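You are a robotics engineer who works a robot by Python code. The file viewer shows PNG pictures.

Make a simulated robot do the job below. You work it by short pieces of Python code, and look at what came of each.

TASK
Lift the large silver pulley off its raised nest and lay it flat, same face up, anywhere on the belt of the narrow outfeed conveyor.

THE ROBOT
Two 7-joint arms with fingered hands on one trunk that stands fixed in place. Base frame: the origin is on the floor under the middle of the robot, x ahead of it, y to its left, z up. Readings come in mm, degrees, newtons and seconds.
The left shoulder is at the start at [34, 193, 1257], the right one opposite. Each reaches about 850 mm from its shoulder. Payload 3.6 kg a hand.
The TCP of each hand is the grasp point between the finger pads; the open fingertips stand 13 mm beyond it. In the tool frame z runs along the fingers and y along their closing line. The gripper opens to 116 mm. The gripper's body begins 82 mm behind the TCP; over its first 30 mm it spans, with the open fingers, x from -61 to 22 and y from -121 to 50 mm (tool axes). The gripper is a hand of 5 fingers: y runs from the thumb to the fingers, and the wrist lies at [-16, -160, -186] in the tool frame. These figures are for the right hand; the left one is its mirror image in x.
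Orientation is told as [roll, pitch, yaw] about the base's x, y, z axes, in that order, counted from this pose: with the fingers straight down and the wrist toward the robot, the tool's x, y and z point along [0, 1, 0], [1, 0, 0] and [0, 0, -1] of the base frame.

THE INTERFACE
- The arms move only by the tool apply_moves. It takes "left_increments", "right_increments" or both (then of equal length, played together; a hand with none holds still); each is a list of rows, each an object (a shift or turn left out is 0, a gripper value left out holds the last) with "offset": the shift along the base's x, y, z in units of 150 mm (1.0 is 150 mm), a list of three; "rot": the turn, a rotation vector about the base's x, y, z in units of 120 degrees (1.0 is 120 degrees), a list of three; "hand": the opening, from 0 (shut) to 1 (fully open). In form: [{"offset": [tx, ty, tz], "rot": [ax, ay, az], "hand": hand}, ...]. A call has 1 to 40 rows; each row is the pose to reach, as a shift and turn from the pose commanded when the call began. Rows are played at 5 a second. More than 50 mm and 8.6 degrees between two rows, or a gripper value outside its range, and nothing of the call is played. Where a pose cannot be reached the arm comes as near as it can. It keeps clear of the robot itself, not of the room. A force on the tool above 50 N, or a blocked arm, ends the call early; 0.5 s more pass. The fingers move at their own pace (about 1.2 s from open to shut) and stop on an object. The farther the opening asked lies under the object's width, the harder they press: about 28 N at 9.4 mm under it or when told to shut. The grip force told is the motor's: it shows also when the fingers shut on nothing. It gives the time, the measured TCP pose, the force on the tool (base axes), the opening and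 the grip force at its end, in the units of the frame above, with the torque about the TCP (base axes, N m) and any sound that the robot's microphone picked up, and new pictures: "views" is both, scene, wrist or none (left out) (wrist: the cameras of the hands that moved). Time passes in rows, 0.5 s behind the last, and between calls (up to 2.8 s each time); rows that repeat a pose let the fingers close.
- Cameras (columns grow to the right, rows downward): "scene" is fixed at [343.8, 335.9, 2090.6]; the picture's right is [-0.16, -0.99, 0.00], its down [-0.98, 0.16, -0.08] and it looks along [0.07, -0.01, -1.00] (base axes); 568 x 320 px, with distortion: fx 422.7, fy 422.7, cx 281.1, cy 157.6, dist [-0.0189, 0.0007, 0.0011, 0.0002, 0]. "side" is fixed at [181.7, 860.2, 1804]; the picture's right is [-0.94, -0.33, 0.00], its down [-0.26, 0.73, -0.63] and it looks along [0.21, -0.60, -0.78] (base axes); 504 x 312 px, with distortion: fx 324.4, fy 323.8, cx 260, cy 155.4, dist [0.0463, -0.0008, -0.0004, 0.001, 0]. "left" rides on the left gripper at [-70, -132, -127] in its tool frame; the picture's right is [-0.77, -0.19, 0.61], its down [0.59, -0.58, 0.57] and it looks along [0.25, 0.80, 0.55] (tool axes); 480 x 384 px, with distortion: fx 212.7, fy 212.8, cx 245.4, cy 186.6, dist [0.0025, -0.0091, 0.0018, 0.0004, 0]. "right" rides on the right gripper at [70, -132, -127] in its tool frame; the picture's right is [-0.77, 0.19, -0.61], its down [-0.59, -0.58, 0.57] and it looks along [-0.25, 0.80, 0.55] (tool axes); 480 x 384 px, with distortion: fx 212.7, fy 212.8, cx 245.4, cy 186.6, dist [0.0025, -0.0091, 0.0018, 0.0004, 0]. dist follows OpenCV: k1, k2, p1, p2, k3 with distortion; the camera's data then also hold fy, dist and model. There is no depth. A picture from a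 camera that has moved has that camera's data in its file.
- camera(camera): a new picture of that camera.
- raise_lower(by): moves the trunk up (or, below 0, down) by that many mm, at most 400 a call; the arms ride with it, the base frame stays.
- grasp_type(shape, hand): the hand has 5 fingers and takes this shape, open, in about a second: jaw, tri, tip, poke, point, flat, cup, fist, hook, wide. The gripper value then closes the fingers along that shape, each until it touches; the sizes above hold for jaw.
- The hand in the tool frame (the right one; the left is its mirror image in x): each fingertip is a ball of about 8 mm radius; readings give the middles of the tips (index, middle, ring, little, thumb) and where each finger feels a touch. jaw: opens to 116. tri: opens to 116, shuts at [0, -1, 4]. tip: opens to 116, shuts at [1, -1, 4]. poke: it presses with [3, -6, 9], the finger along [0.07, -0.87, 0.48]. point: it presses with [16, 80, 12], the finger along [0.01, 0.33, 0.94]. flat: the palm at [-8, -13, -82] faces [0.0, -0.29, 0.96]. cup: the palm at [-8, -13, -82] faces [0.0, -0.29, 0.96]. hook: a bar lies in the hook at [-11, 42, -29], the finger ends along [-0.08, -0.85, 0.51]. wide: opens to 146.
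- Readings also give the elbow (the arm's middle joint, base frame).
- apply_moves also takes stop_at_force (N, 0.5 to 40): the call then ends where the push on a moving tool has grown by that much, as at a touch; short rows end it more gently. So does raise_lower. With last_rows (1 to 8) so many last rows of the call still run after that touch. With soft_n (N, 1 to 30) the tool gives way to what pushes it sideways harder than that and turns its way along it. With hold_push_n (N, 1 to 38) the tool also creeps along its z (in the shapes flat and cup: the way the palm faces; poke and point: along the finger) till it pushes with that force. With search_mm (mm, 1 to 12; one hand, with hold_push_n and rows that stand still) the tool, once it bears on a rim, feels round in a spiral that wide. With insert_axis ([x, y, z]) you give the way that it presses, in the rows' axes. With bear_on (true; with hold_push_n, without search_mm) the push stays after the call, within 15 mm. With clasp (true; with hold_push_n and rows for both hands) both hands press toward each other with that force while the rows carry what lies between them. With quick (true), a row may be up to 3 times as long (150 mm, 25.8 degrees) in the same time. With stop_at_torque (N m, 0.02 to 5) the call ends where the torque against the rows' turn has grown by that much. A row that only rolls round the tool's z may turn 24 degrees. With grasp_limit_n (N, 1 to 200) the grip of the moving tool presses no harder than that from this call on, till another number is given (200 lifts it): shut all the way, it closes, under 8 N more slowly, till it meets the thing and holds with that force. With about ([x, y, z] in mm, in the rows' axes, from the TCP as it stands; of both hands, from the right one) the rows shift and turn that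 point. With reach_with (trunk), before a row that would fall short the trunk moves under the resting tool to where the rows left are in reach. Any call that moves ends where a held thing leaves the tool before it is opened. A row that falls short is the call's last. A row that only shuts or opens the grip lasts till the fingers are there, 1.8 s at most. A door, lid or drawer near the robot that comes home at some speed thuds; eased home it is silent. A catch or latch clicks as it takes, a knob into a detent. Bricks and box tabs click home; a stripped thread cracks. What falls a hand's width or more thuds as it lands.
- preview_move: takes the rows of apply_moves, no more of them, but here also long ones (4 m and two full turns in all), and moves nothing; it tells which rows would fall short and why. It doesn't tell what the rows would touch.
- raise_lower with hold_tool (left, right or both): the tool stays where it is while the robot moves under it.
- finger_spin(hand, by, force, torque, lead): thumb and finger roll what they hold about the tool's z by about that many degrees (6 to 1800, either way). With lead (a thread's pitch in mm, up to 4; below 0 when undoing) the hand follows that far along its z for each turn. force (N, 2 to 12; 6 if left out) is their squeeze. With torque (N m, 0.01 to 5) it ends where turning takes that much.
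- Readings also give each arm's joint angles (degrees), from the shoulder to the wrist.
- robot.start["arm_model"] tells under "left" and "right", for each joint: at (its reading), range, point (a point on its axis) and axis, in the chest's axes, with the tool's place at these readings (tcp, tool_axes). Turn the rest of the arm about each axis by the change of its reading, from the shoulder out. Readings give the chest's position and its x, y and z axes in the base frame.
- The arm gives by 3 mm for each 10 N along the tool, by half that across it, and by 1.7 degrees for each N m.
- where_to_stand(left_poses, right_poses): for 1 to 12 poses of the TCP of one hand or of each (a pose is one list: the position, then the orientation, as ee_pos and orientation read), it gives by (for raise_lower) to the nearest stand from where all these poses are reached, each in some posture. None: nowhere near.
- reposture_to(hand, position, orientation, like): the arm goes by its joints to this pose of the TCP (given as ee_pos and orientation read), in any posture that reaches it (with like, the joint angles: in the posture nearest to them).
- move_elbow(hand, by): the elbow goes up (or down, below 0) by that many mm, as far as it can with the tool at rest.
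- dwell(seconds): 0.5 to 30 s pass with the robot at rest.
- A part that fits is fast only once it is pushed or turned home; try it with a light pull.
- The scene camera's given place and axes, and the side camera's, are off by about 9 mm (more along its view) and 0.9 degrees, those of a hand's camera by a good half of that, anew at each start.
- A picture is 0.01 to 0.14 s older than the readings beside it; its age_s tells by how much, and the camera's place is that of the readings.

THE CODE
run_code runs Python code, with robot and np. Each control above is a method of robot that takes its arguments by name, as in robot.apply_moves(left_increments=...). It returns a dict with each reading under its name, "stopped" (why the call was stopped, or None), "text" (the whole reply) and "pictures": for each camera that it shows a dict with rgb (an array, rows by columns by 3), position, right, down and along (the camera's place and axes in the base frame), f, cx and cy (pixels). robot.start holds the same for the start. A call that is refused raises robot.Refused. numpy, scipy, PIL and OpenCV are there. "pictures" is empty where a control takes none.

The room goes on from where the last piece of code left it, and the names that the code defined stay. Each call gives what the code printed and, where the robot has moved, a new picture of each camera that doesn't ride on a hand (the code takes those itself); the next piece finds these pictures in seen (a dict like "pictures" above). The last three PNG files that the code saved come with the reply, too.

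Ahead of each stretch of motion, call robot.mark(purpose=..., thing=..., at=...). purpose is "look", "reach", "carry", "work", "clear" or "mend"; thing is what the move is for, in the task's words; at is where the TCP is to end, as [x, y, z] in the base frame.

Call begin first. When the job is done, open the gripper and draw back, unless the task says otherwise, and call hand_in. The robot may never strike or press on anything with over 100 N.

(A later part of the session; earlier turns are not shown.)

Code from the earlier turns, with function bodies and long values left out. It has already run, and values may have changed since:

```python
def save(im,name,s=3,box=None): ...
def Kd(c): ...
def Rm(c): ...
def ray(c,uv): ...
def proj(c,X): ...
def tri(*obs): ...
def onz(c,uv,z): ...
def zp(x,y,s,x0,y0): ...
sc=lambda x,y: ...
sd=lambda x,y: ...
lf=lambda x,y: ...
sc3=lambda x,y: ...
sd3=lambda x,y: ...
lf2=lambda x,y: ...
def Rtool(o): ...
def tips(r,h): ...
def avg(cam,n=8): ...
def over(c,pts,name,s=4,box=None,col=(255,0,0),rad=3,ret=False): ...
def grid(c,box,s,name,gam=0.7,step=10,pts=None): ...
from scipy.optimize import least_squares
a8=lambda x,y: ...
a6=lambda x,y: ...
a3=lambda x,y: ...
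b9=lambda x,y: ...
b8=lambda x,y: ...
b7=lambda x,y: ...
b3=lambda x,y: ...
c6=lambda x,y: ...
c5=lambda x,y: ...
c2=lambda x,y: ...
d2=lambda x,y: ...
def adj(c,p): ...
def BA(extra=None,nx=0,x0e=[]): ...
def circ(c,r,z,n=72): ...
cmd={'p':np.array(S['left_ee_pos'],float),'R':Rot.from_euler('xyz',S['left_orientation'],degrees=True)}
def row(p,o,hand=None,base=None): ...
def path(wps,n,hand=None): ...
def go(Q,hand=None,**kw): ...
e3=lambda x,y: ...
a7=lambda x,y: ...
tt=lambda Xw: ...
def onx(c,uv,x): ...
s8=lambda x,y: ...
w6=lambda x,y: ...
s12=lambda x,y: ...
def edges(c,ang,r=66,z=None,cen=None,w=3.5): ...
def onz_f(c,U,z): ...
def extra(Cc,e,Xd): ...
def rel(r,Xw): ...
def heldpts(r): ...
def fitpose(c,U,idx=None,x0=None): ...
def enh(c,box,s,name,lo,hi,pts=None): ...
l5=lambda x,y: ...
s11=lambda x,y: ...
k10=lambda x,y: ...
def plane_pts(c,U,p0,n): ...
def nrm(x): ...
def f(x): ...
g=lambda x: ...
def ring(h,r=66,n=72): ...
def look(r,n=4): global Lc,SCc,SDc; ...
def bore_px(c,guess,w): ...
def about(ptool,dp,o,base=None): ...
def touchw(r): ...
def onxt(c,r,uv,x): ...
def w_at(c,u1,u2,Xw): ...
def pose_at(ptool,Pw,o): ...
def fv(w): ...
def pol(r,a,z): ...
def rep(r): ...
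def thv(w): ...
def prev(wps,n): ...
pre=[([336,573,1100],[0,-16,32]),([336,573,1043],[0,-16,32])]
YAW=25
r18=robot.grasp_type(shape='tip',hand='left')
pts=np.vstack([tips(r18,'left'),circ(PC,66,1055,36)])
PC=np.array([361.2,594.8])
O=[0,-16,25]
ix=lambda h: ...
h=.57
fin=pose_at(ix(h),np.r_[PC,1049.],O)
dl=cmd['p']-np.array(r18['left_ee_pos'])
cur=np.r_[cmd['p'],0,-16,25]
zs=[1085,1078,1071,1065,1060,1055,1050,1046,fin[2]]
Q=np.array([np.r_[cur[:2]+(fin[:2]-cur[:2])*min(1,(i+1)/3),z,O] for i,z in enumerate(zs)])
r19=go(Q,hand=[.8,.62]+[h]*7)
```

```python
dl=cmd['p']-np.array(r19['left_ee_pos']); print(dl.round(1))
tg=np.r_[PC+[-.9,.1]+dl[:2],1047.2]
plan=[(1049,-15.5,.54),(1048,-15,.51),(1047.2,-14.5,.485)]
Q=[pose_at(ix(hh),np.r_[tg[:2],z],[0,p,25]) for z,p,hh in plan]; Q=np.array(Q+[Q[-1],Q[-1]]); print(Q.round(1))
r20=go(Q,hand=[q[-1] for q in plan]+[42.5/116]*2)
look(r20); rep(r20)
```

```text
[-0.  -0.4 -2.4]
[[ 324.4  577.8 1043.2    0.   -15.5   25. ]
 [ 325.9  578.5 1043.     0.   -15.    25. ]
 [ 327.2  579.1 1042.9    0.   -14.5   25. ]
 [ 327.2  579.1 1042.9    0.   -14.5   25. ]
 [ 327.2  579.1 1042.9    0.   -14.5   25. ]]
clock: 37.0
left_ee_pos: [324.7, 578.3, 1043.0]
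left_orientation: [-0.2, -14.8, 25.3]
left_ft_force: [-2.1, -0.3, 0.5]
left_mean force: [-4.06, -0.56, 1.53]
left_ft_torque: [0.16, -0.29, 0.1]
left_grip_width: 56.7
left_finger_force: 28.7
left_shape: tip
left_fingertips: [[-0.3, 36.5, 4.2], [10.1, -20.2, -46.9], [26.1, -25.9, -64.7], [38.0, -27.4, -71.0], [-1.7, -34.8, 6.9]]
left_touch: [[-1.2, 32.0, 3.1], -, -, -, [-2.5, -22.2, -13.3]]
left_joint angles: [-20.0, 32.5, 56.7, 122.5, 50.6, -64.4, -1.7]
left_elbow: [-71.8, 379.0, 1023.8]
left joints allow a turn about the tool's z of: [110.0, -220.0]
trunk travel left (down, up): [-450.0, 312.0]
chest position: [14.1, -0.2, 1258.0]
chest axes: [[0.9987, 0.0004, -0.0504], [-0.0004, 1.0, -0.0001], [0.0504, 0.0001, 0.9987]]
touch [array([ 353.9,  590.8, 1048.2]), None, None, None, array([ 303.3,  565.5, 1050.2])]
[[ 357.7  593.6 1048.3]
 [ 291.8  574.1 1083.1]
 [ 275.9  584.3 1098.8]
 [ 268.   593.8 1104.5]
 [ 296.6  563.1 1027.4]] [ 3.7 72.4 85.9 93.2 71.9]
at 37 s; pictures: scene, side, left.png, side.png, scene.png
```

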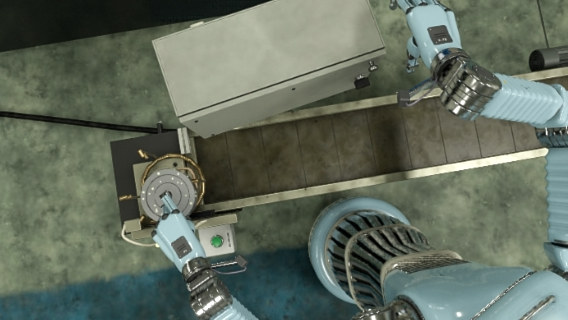

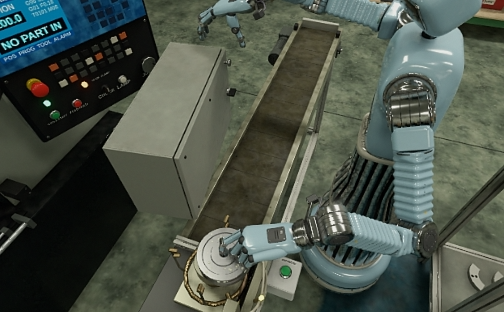

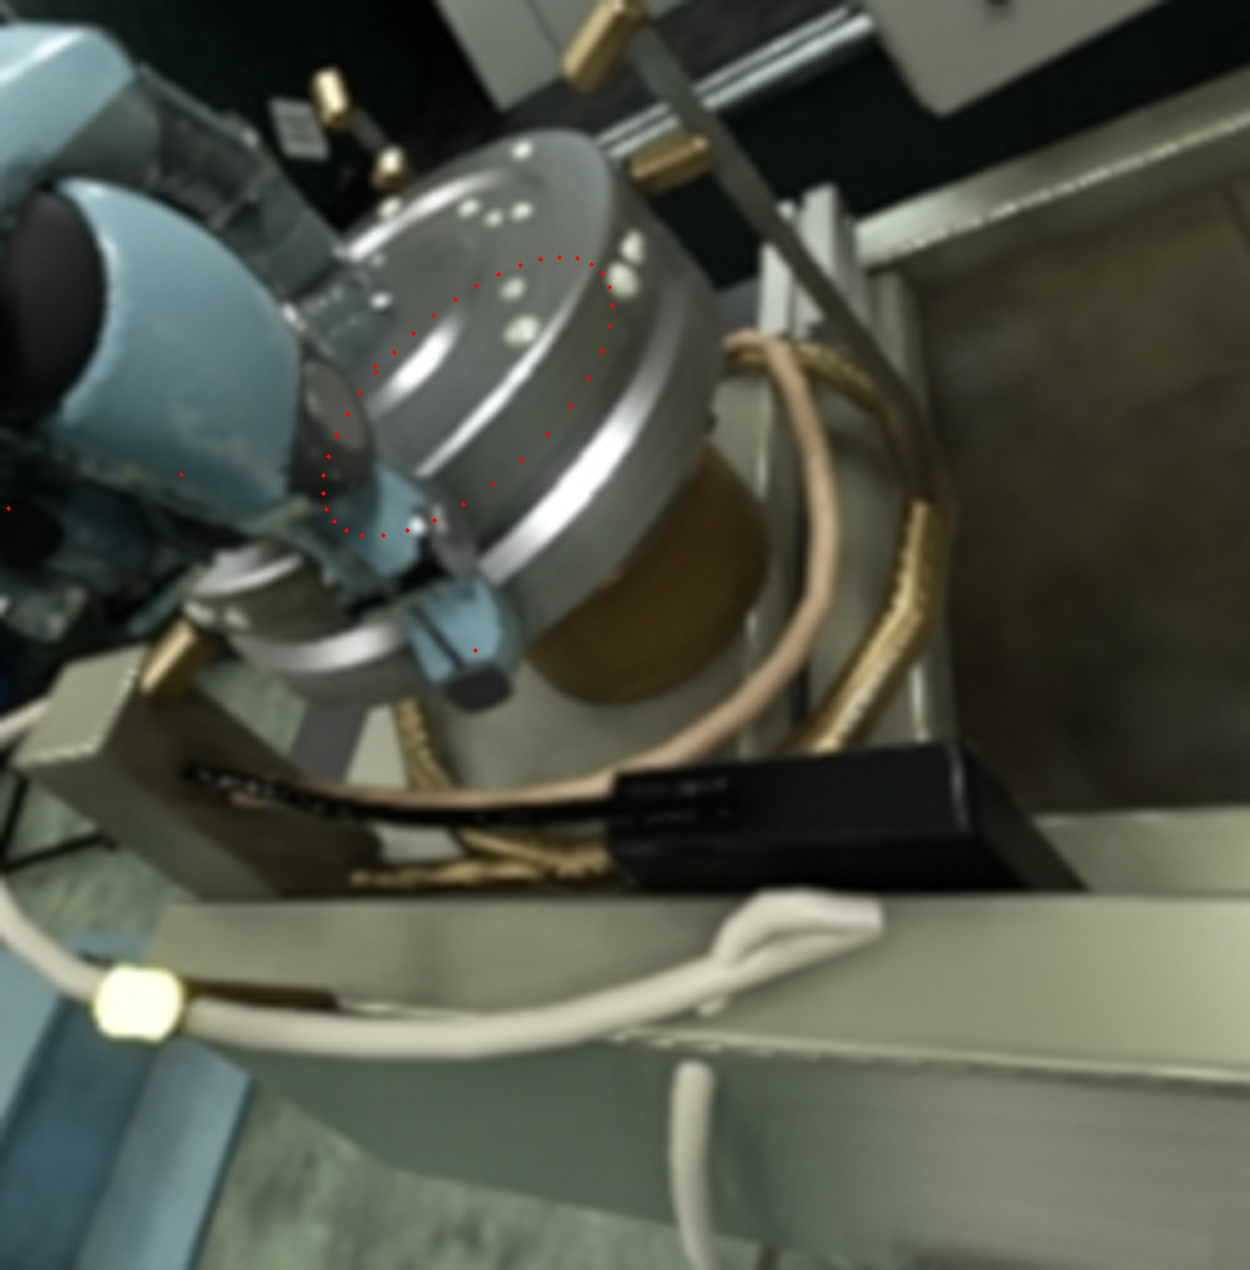

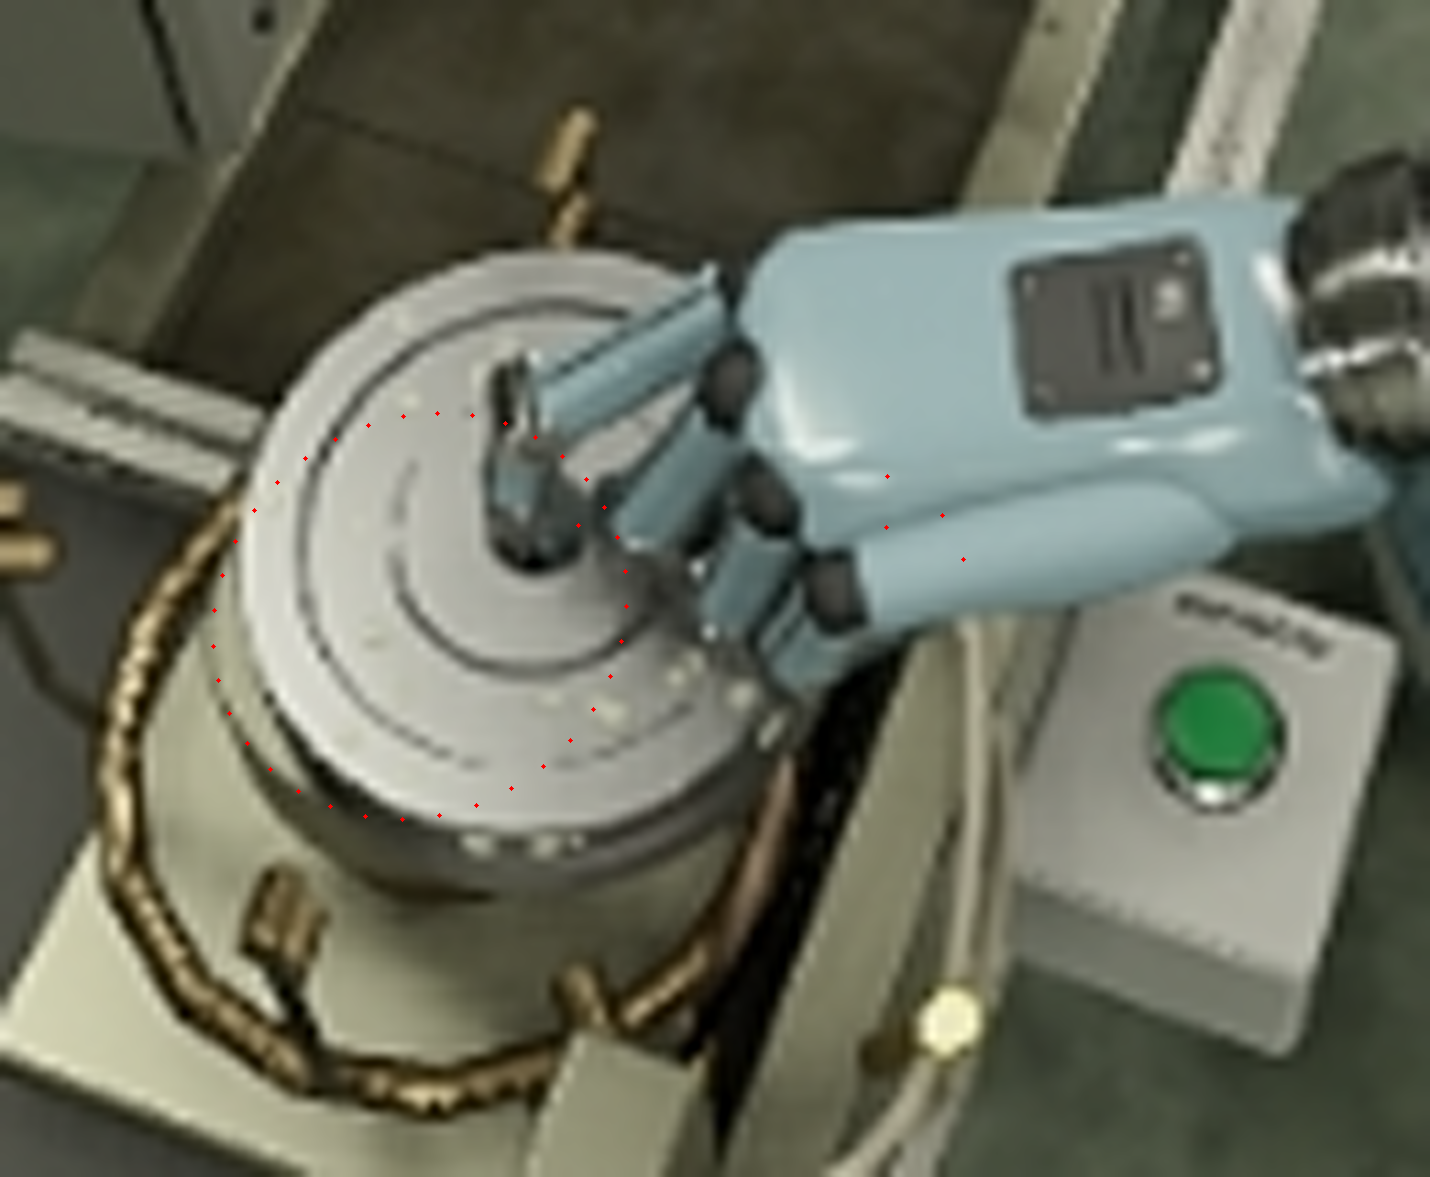

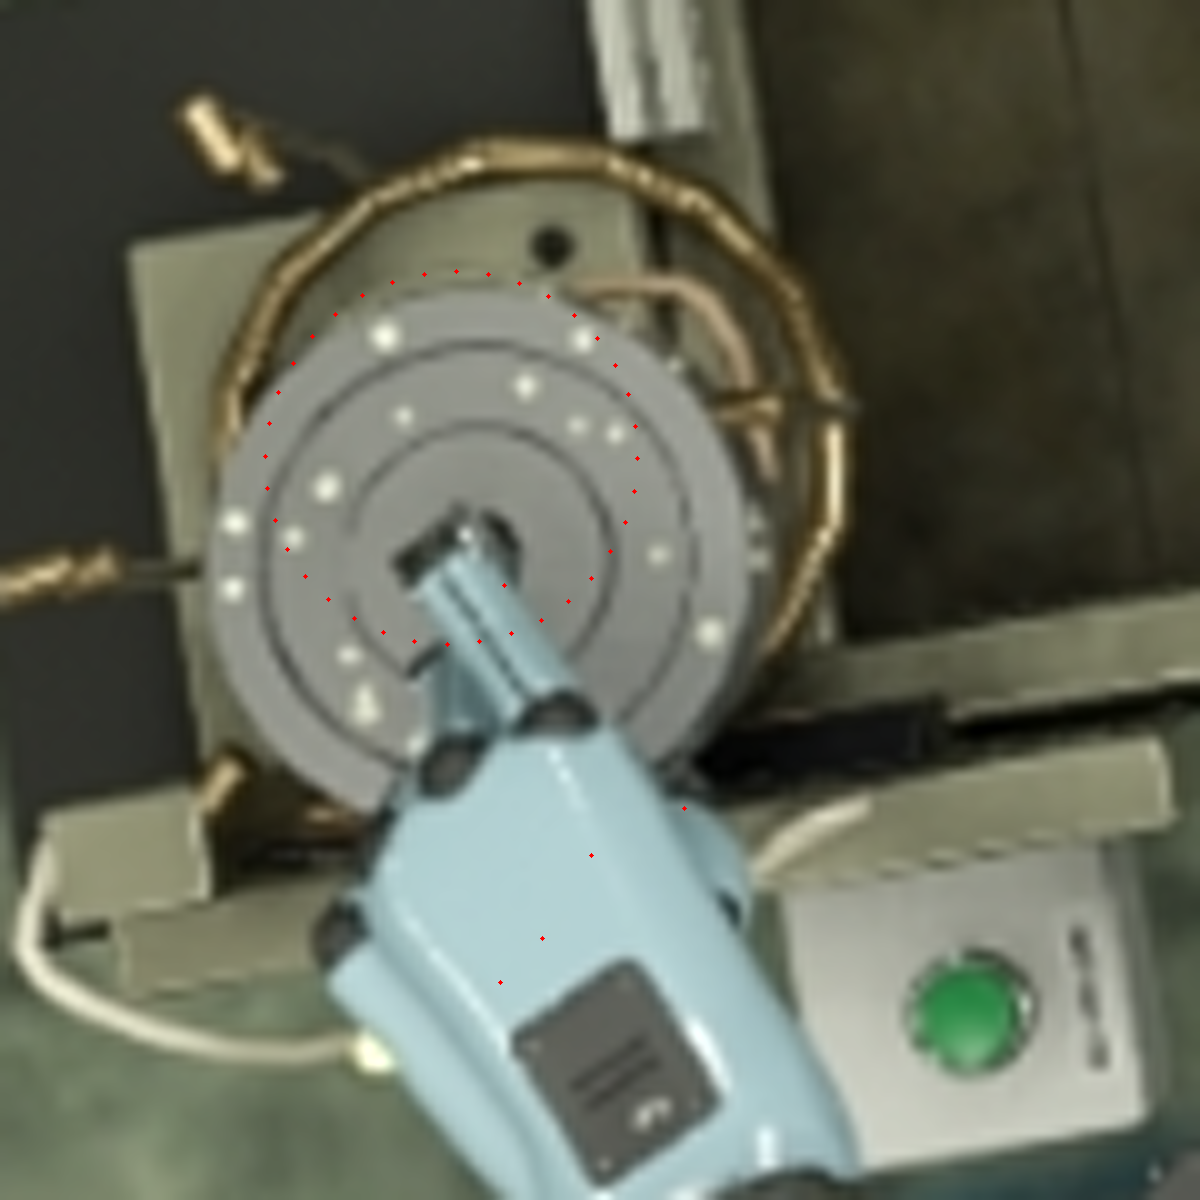

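```python
robot.mark(purpose='carry',thing='large silver pulley',at=[388.,340.,925.])
cur=np.r_[cmd['p'],cmd['R'].as_euler('xyz',degrees=True)]
Q=np.array([cur+[-1.2*min(1,dz/5),-.4*min(1,dz/5),dz,0,-3*min(1,dz/8),0] for dz in (2,5,8,11,14,16)])
r21=go(Q)
look(r21); rep(r21)
```

```text
clock: 38.5
left_ee_pos: [325.9, 578.7, 1055.6]
left_orientation: [0.1, -16.3, 25.1]
left_ft_force: [0.5, 0.5, -13.1]
left_ft_torque: [-0.19, 0.52, 0.0]
left_grip_width: 58.3
left_finger_force: 27.7
left_shape: tip
left_fingertips: [[-1.3, 36.0, 5.5], [8.6, -20.3, -48.0], [26.4, -24.2, -64.7], [38.0, -27.4, -71.0], [-1.2, -34.0, 4.8]]
left_touch: [[-2.2, 31.9, 4.6], -, -, -, [-3.0, -21.7, -11.1]]
left_joint angles: [-20.2, 32.7, 57.7, 123.6, 51.1, -64.1, -1.5]
left_elbow: [-69.2, 377.8, 1025.9]
left joints allow a turn about the tool's z of: [120.0, -230.0]
trunk travel left (down, up): [-450.0, 312.0]
chest position: [17.4, 1.7, 1257.5]
chest axes: [[0.9987, -0.0004, -0.0518], [0.0004, 1.0, -0.0017], [0.0518, 0.0017, 0.9987]]
touch [array([ 355.7,  590.3, 1060.1]), None, None, None, array([ 305.5,  565.8, 1060.2])]
[[ 359.1  592.8 1060.4]
 [ 292.4  572.4 1096. ]
 [ 277.3  584.9 1111. ]
 [ 268.   593.4 1116.1]
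 [ 298.1  564.3 1041.4]] [ 2.8 72.3 84.5 93.3 70.1]
at 39 s; pictures: scene, side, left.png, side.png, scene.png
```

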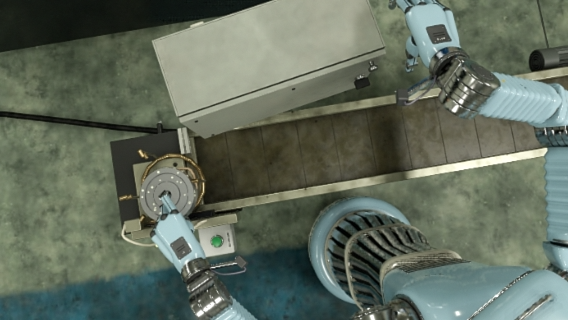

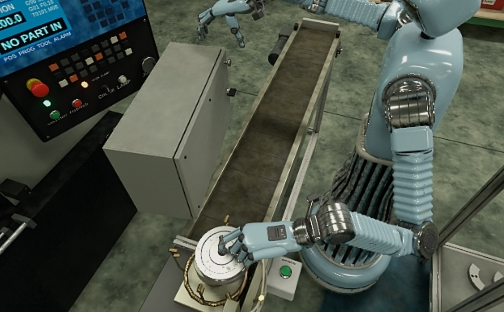

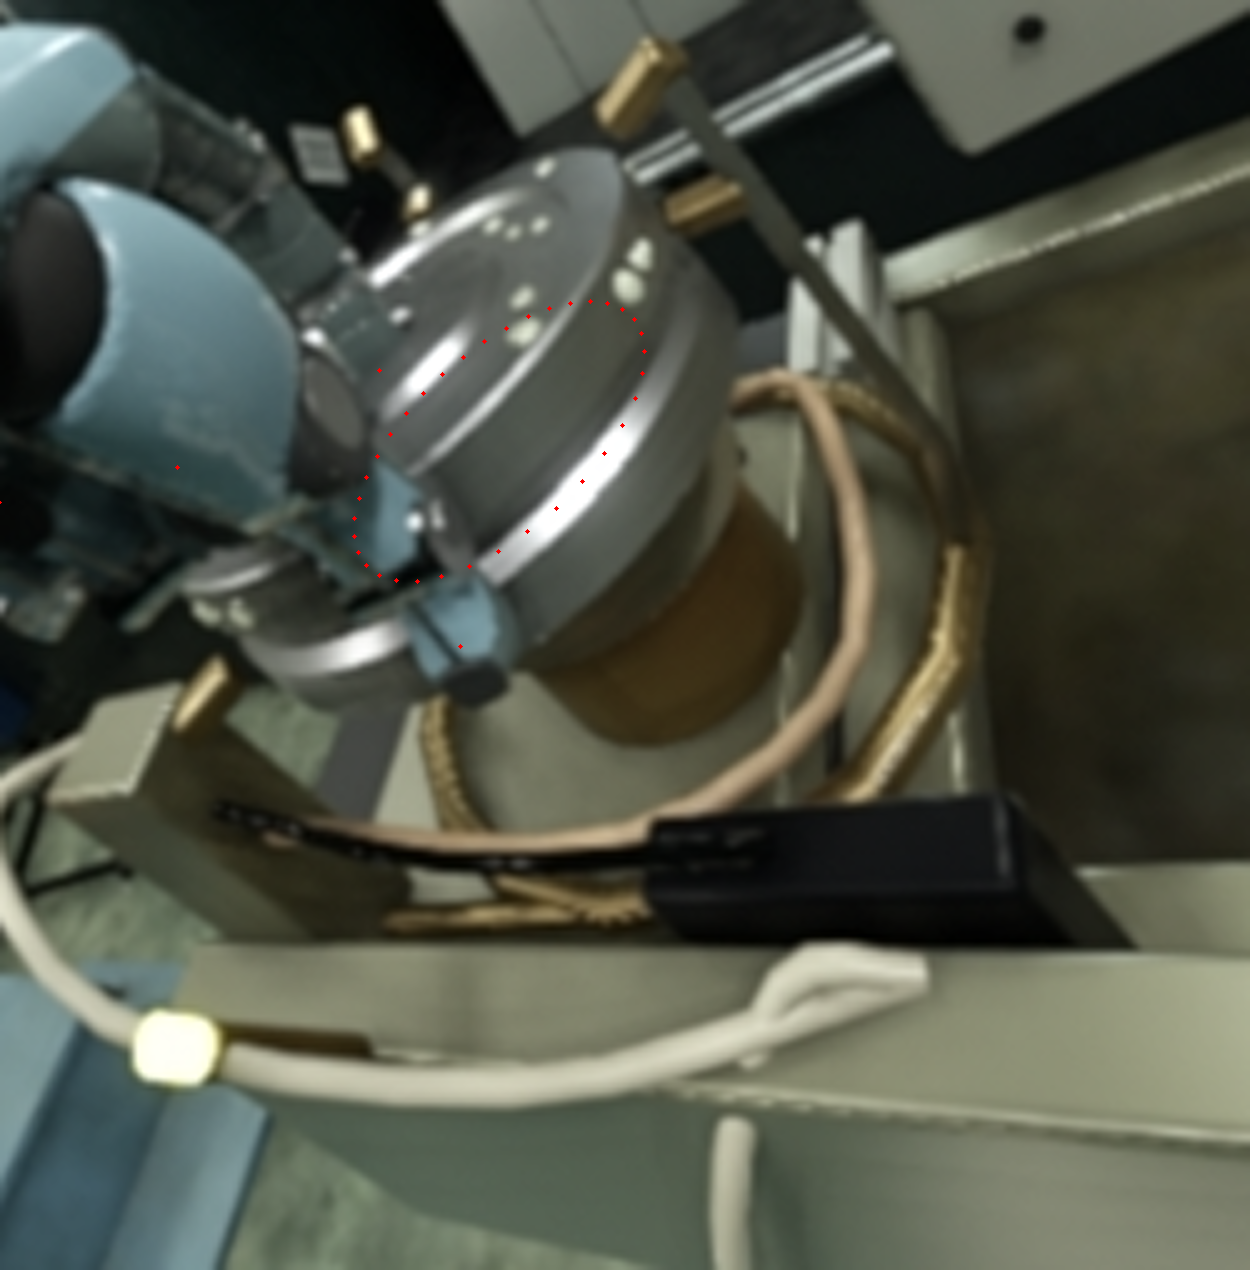

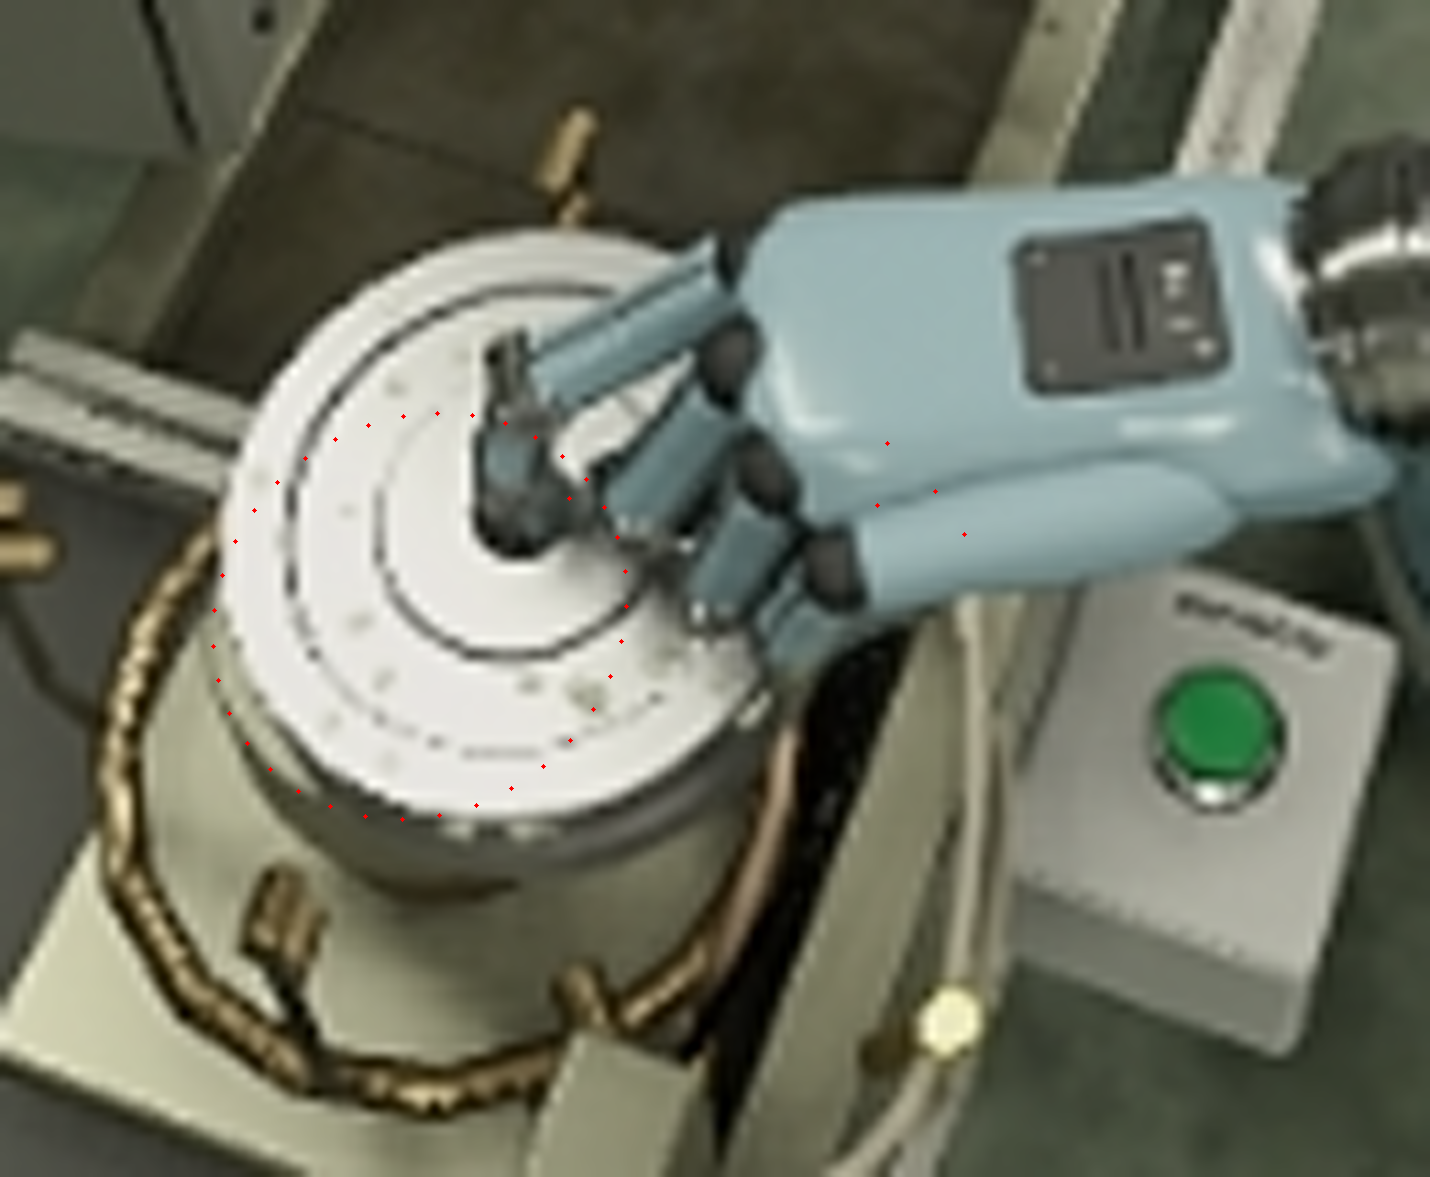

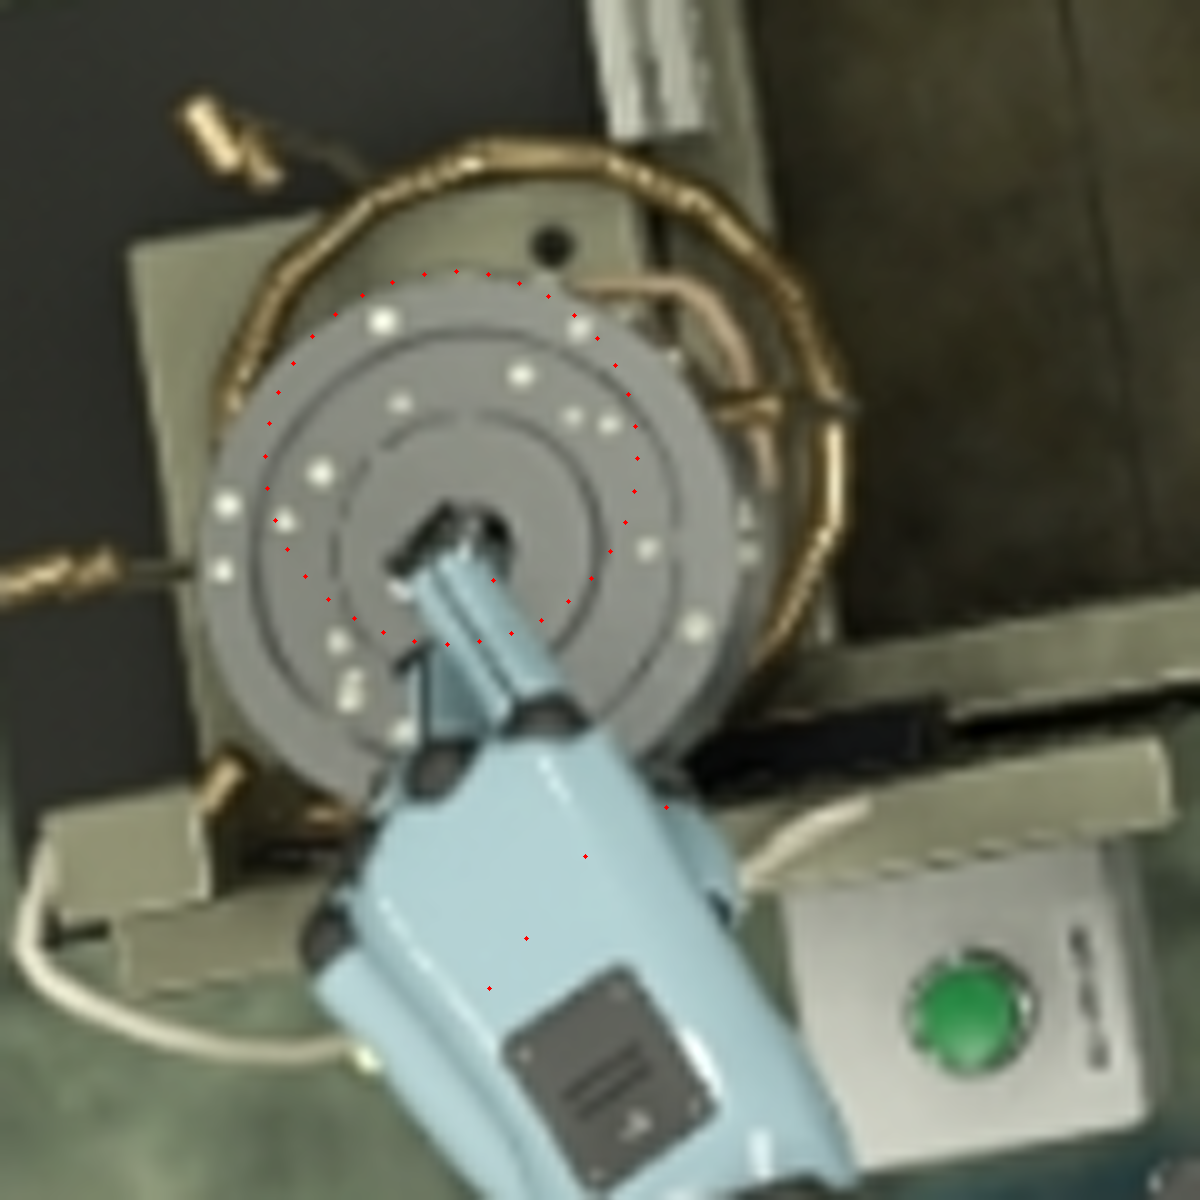

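```python
L21=Lc
def blobs(c,pts,w=5):
    g=c['rgb'].astype(float).mean(2); out=[]
    for u in pts:
        u=np.array(u,float)
        for _ in range(4):
            x0,y0=int(round(u[0]))-w,int(round(u[1]))-w; a=g[y0:y0+2*w+1,x0:x0+2*w+1]; a=np.clip(a-(a.max()+np.median(a))/2,0,None)
            yy,xx=np.mgrid[:2*w+1,:2*w+1]; u=np.array([x0+(a*xx).sum()/a.sum(),y0+(a*yy).sum()/a.sum()])
        out.append(u)
    return np.array(out)
g21=[l5(*p) for p in [(545,168),(522,297),(524,330),(628,285),(238,612)]]
u21=blobs(L21,g21,3)
r22=robot.dwell(seconds=1.5); print('\n'.join(l for l in r22['text'].split('\n') if l.startswith('left') or 'stop' in l or 'sound' in l))
look(r22,6); rep(r22)
u22=blobs(Lc,u21,3); print('pixel shifts (1 px ~ 0.9 mm)',(u22-u21).round(2))
```

```text
left_ee_pos: [325.0, 579.6, 1055.4]
left_orientation: [0.0, -16.3, 25.0]
left_ft_force: [0.3, 0.8, -13.7]
left_mean force: [0.07, -0.26, -13.5]
left_ft_torque: [-0.24, 0.5, 0.02]
left_grip_width: 58.3
left_finger_force: 28.0
left_shape: tip
left_fingertips: [[-1.3, 36.0, 5.5], [8.6, -20.3, -48.0], [26.4, -24.2, -64.7], [38.0, -27.4, -71.0], [-1.2, -34.0, 4.8]]
left_touch: [[-2.2, 31.5, 4.7], -, -, -, [-3.7, -21.5, -12.1]]
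left_joint angles: [-20.2, 32.8, 57.7, 123.4, 51.2, -64.1, -1.6]
left_elbow: [-69.2, 377.8, 1025.9]
touch [array([ 354.5,  590.9, 1059.7]), None, None, None, array([ 304.8,  566.1, 1061. ])]
[[ 358.3  593.7 1060.2]
 [ 291.5  573.5 1095.8]
 [ 276.3  586.  1110.7]
 [ 267.   594.5 1115.9]
 [ 297.2  565.3 1041.3]] [ 3.1 72.9 85.3 94.2 70.5]
pixel shifts (1 px ~ 0.9 mm) [[ 0.17 -0.35]
 [-0.02  0.03]
 [ 0.04 -0.17]
 [-0.1  -0.14]
 [-0.02 -0.13]]
at 40 s; pictures: scene, side, left.png, side.png, scene.png
```

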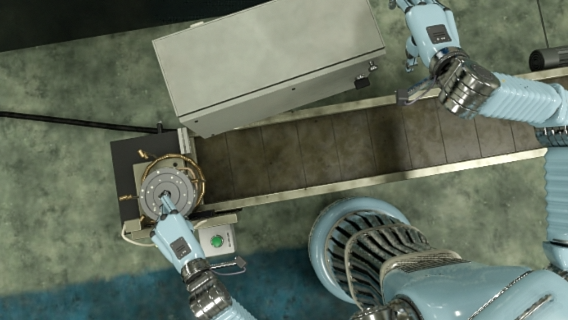

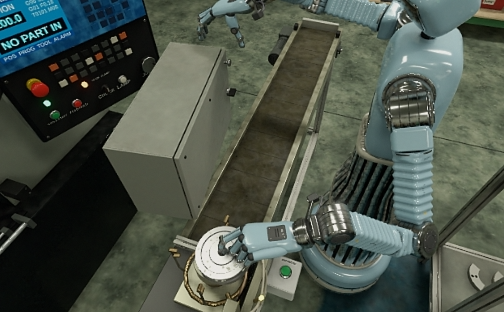

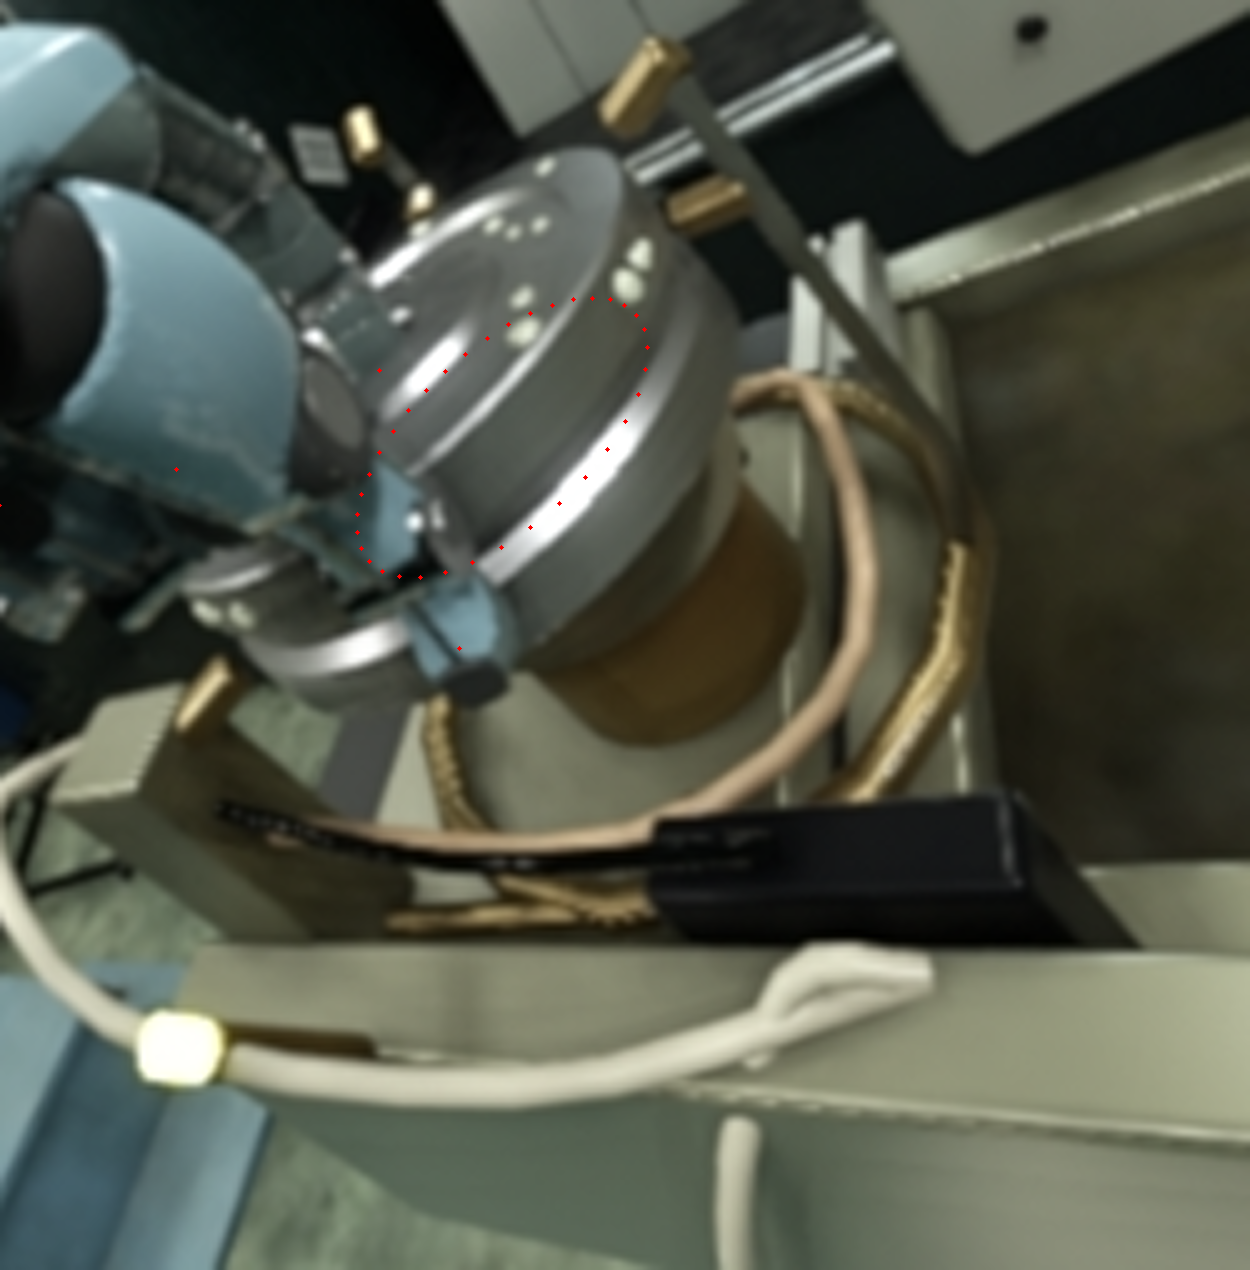

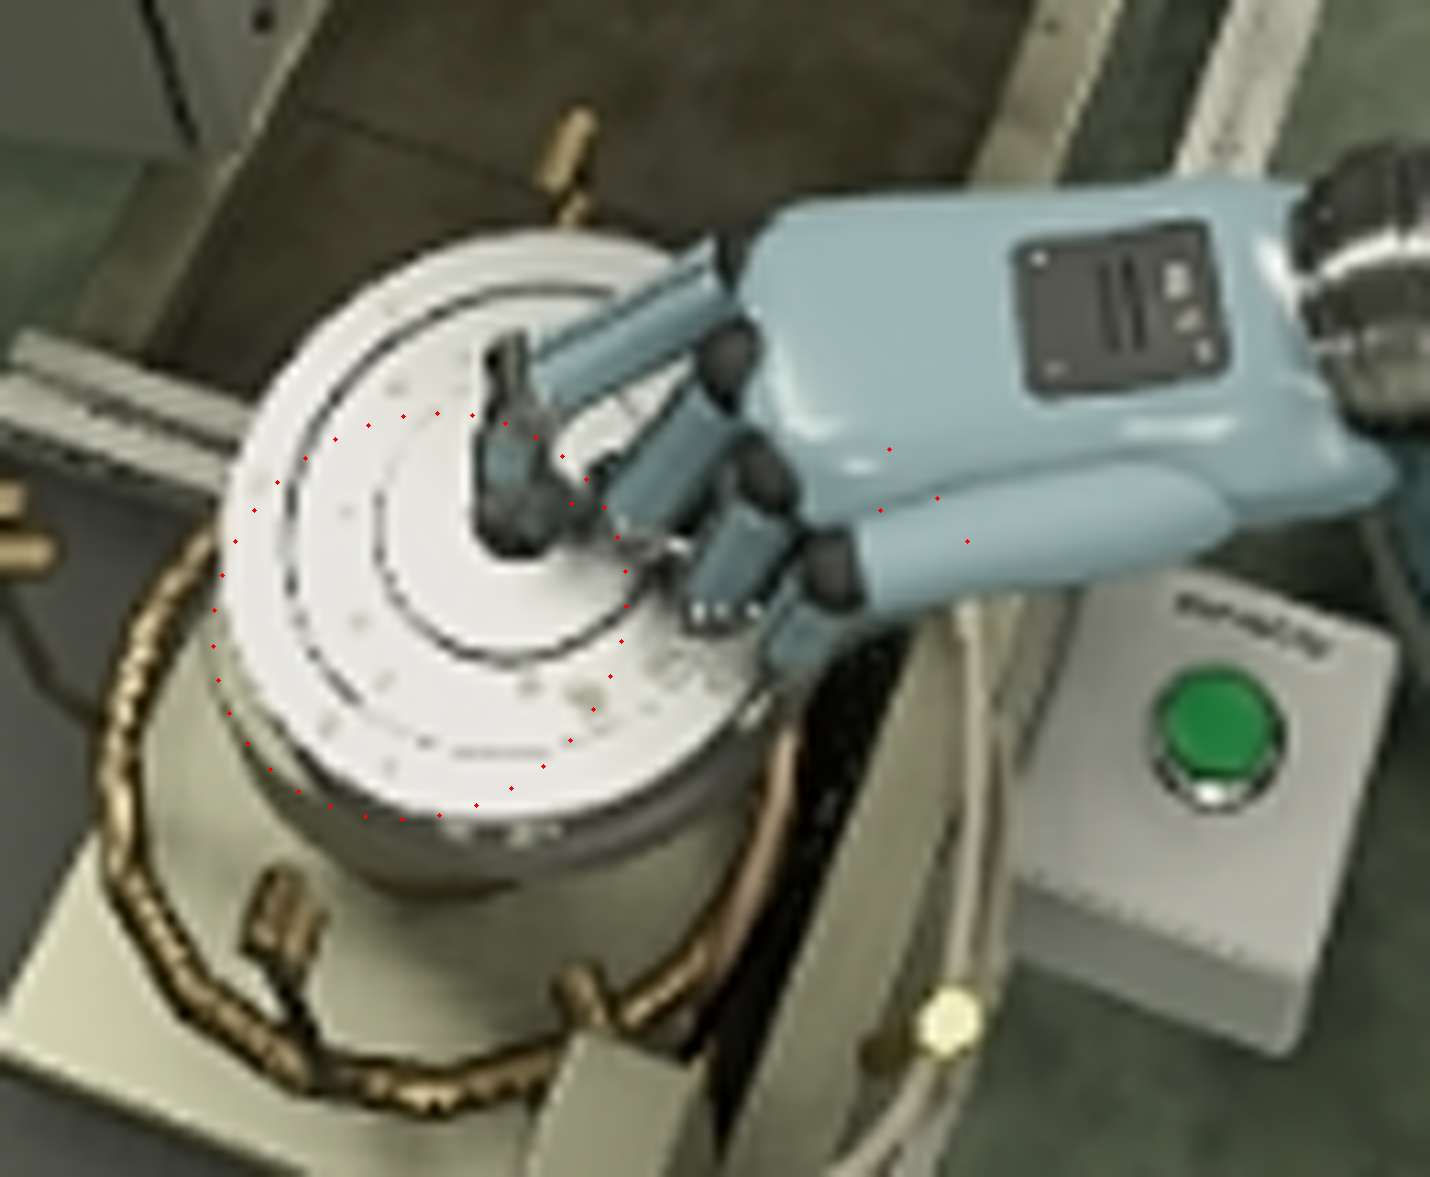

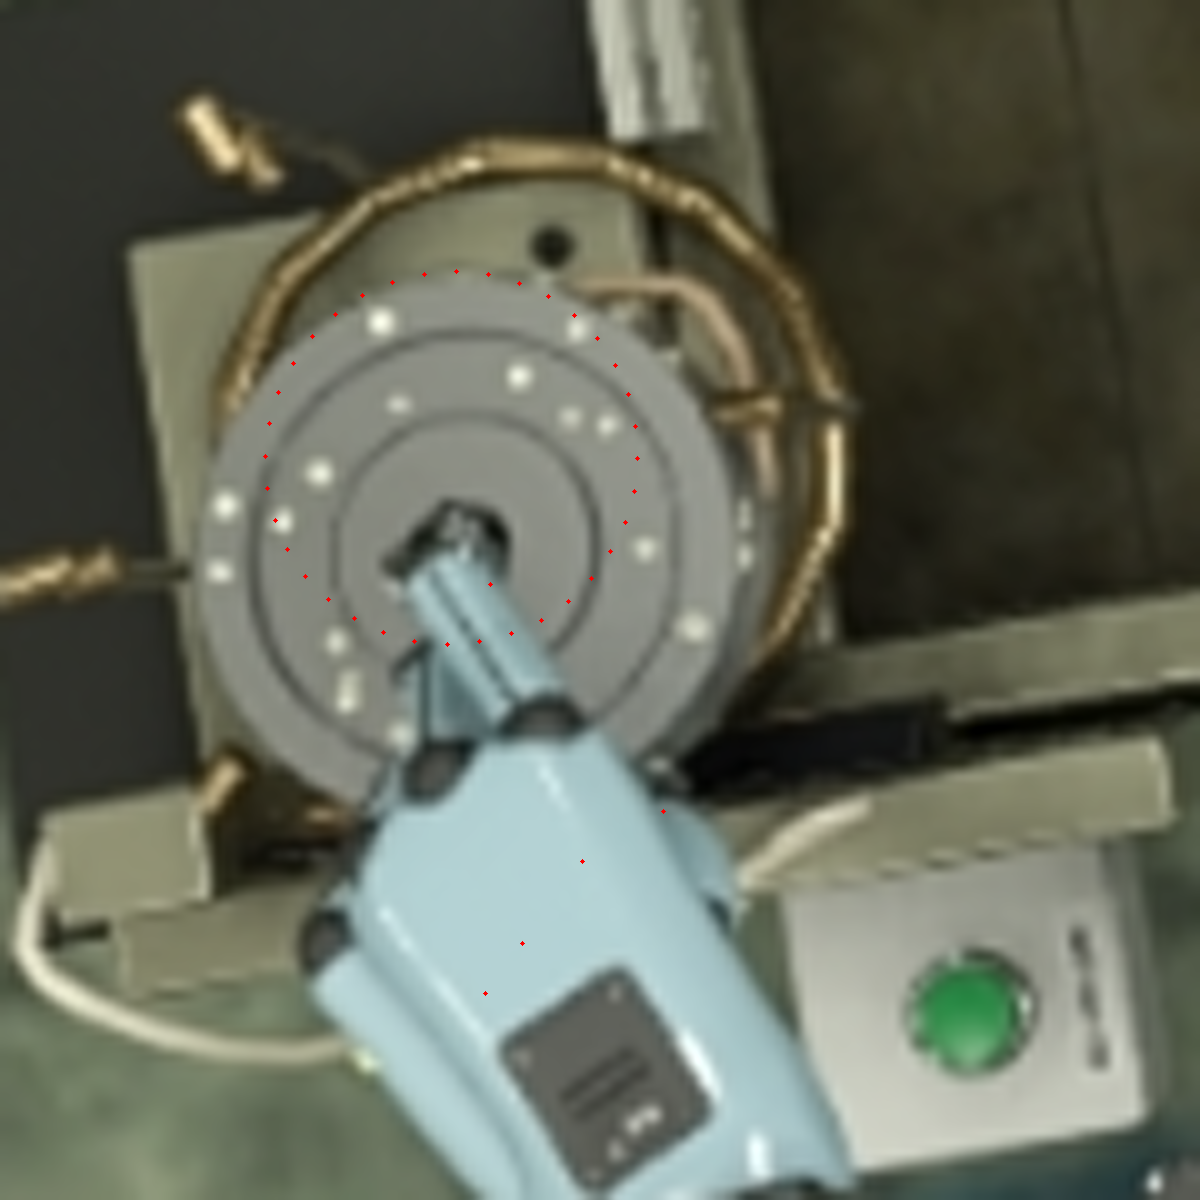

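```python
def fitdisc(obs,x0):
    f=lambda x:np.concatenate([(np.linalg.norm(plane_pts(c,U,x[:3],nrm(x))-x[:3],axis=1)-66)/s for c,U,s in obs])
    s=least_squares(f,x0); return s.x[:3],nrm(s.x),s.fun
obs=[(SCc,[k10(*p) for p in [(460,272),(600,310),(700,412),(735,530),(198,550),(255,375),(262,730)]],2),
     (SDc,[s11(*p) for p in [(540,229),(400,258),(280,360),(220,520),(262,690),(380,793),(500,819),(640,783)]],2),
     (Lc,[l5(*p) for p in [(590,148),(500,172),(400,250),(621,200),(560,318),(450,440),(186,578)]],1.5)]
pc,pn,ff=fitdisc(obs,[364,597,1064,0,0]); print(pc.round(1),pn.round(3),np.degrees(np.arccos(pn[2])).round(1),np.degrees(np.arctan2(pn[1],pn[0])).round(),ff.round(1))
Rh=Rtool(r22['left_orientation']); cT=Rh.T@(pc+[-2,-1.4,2.4]-r22['left_ee_pos']); nT=Rh.T@pn; print(cT.round(1),nT.round(3))
sag=np.array(r22['left_ee_pos'])-cmd['p']; print('sag',sag.round(1),cmd['R'].as_euler('xyz',degrees=True))
grid(Lc,(170,130,420,384),5,'left.png',1,pts=np.vstack([ring(0),ring(39.5)]))
```

```text
[ 369.   598.1 1058.4] [0.038 0.086 0.996] 5.4 66.0 [-0.3 -1.  -0.7 -0.2  0.5  0.7  0.4 -0.6  0.3  0.3 -0.1 -0.8 -0.9 -0.6
 -0.4 -1.2  1.2 -0.8  0.5  0.7 -0.7 -0.7]
[-2.3 44.9  7.5] [ 0.062  0.347 -0.936]
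sag [-1.   0.9 -3.5] [ -0.  -17.5  25. ]
at 40 s; pictures: left.png
```

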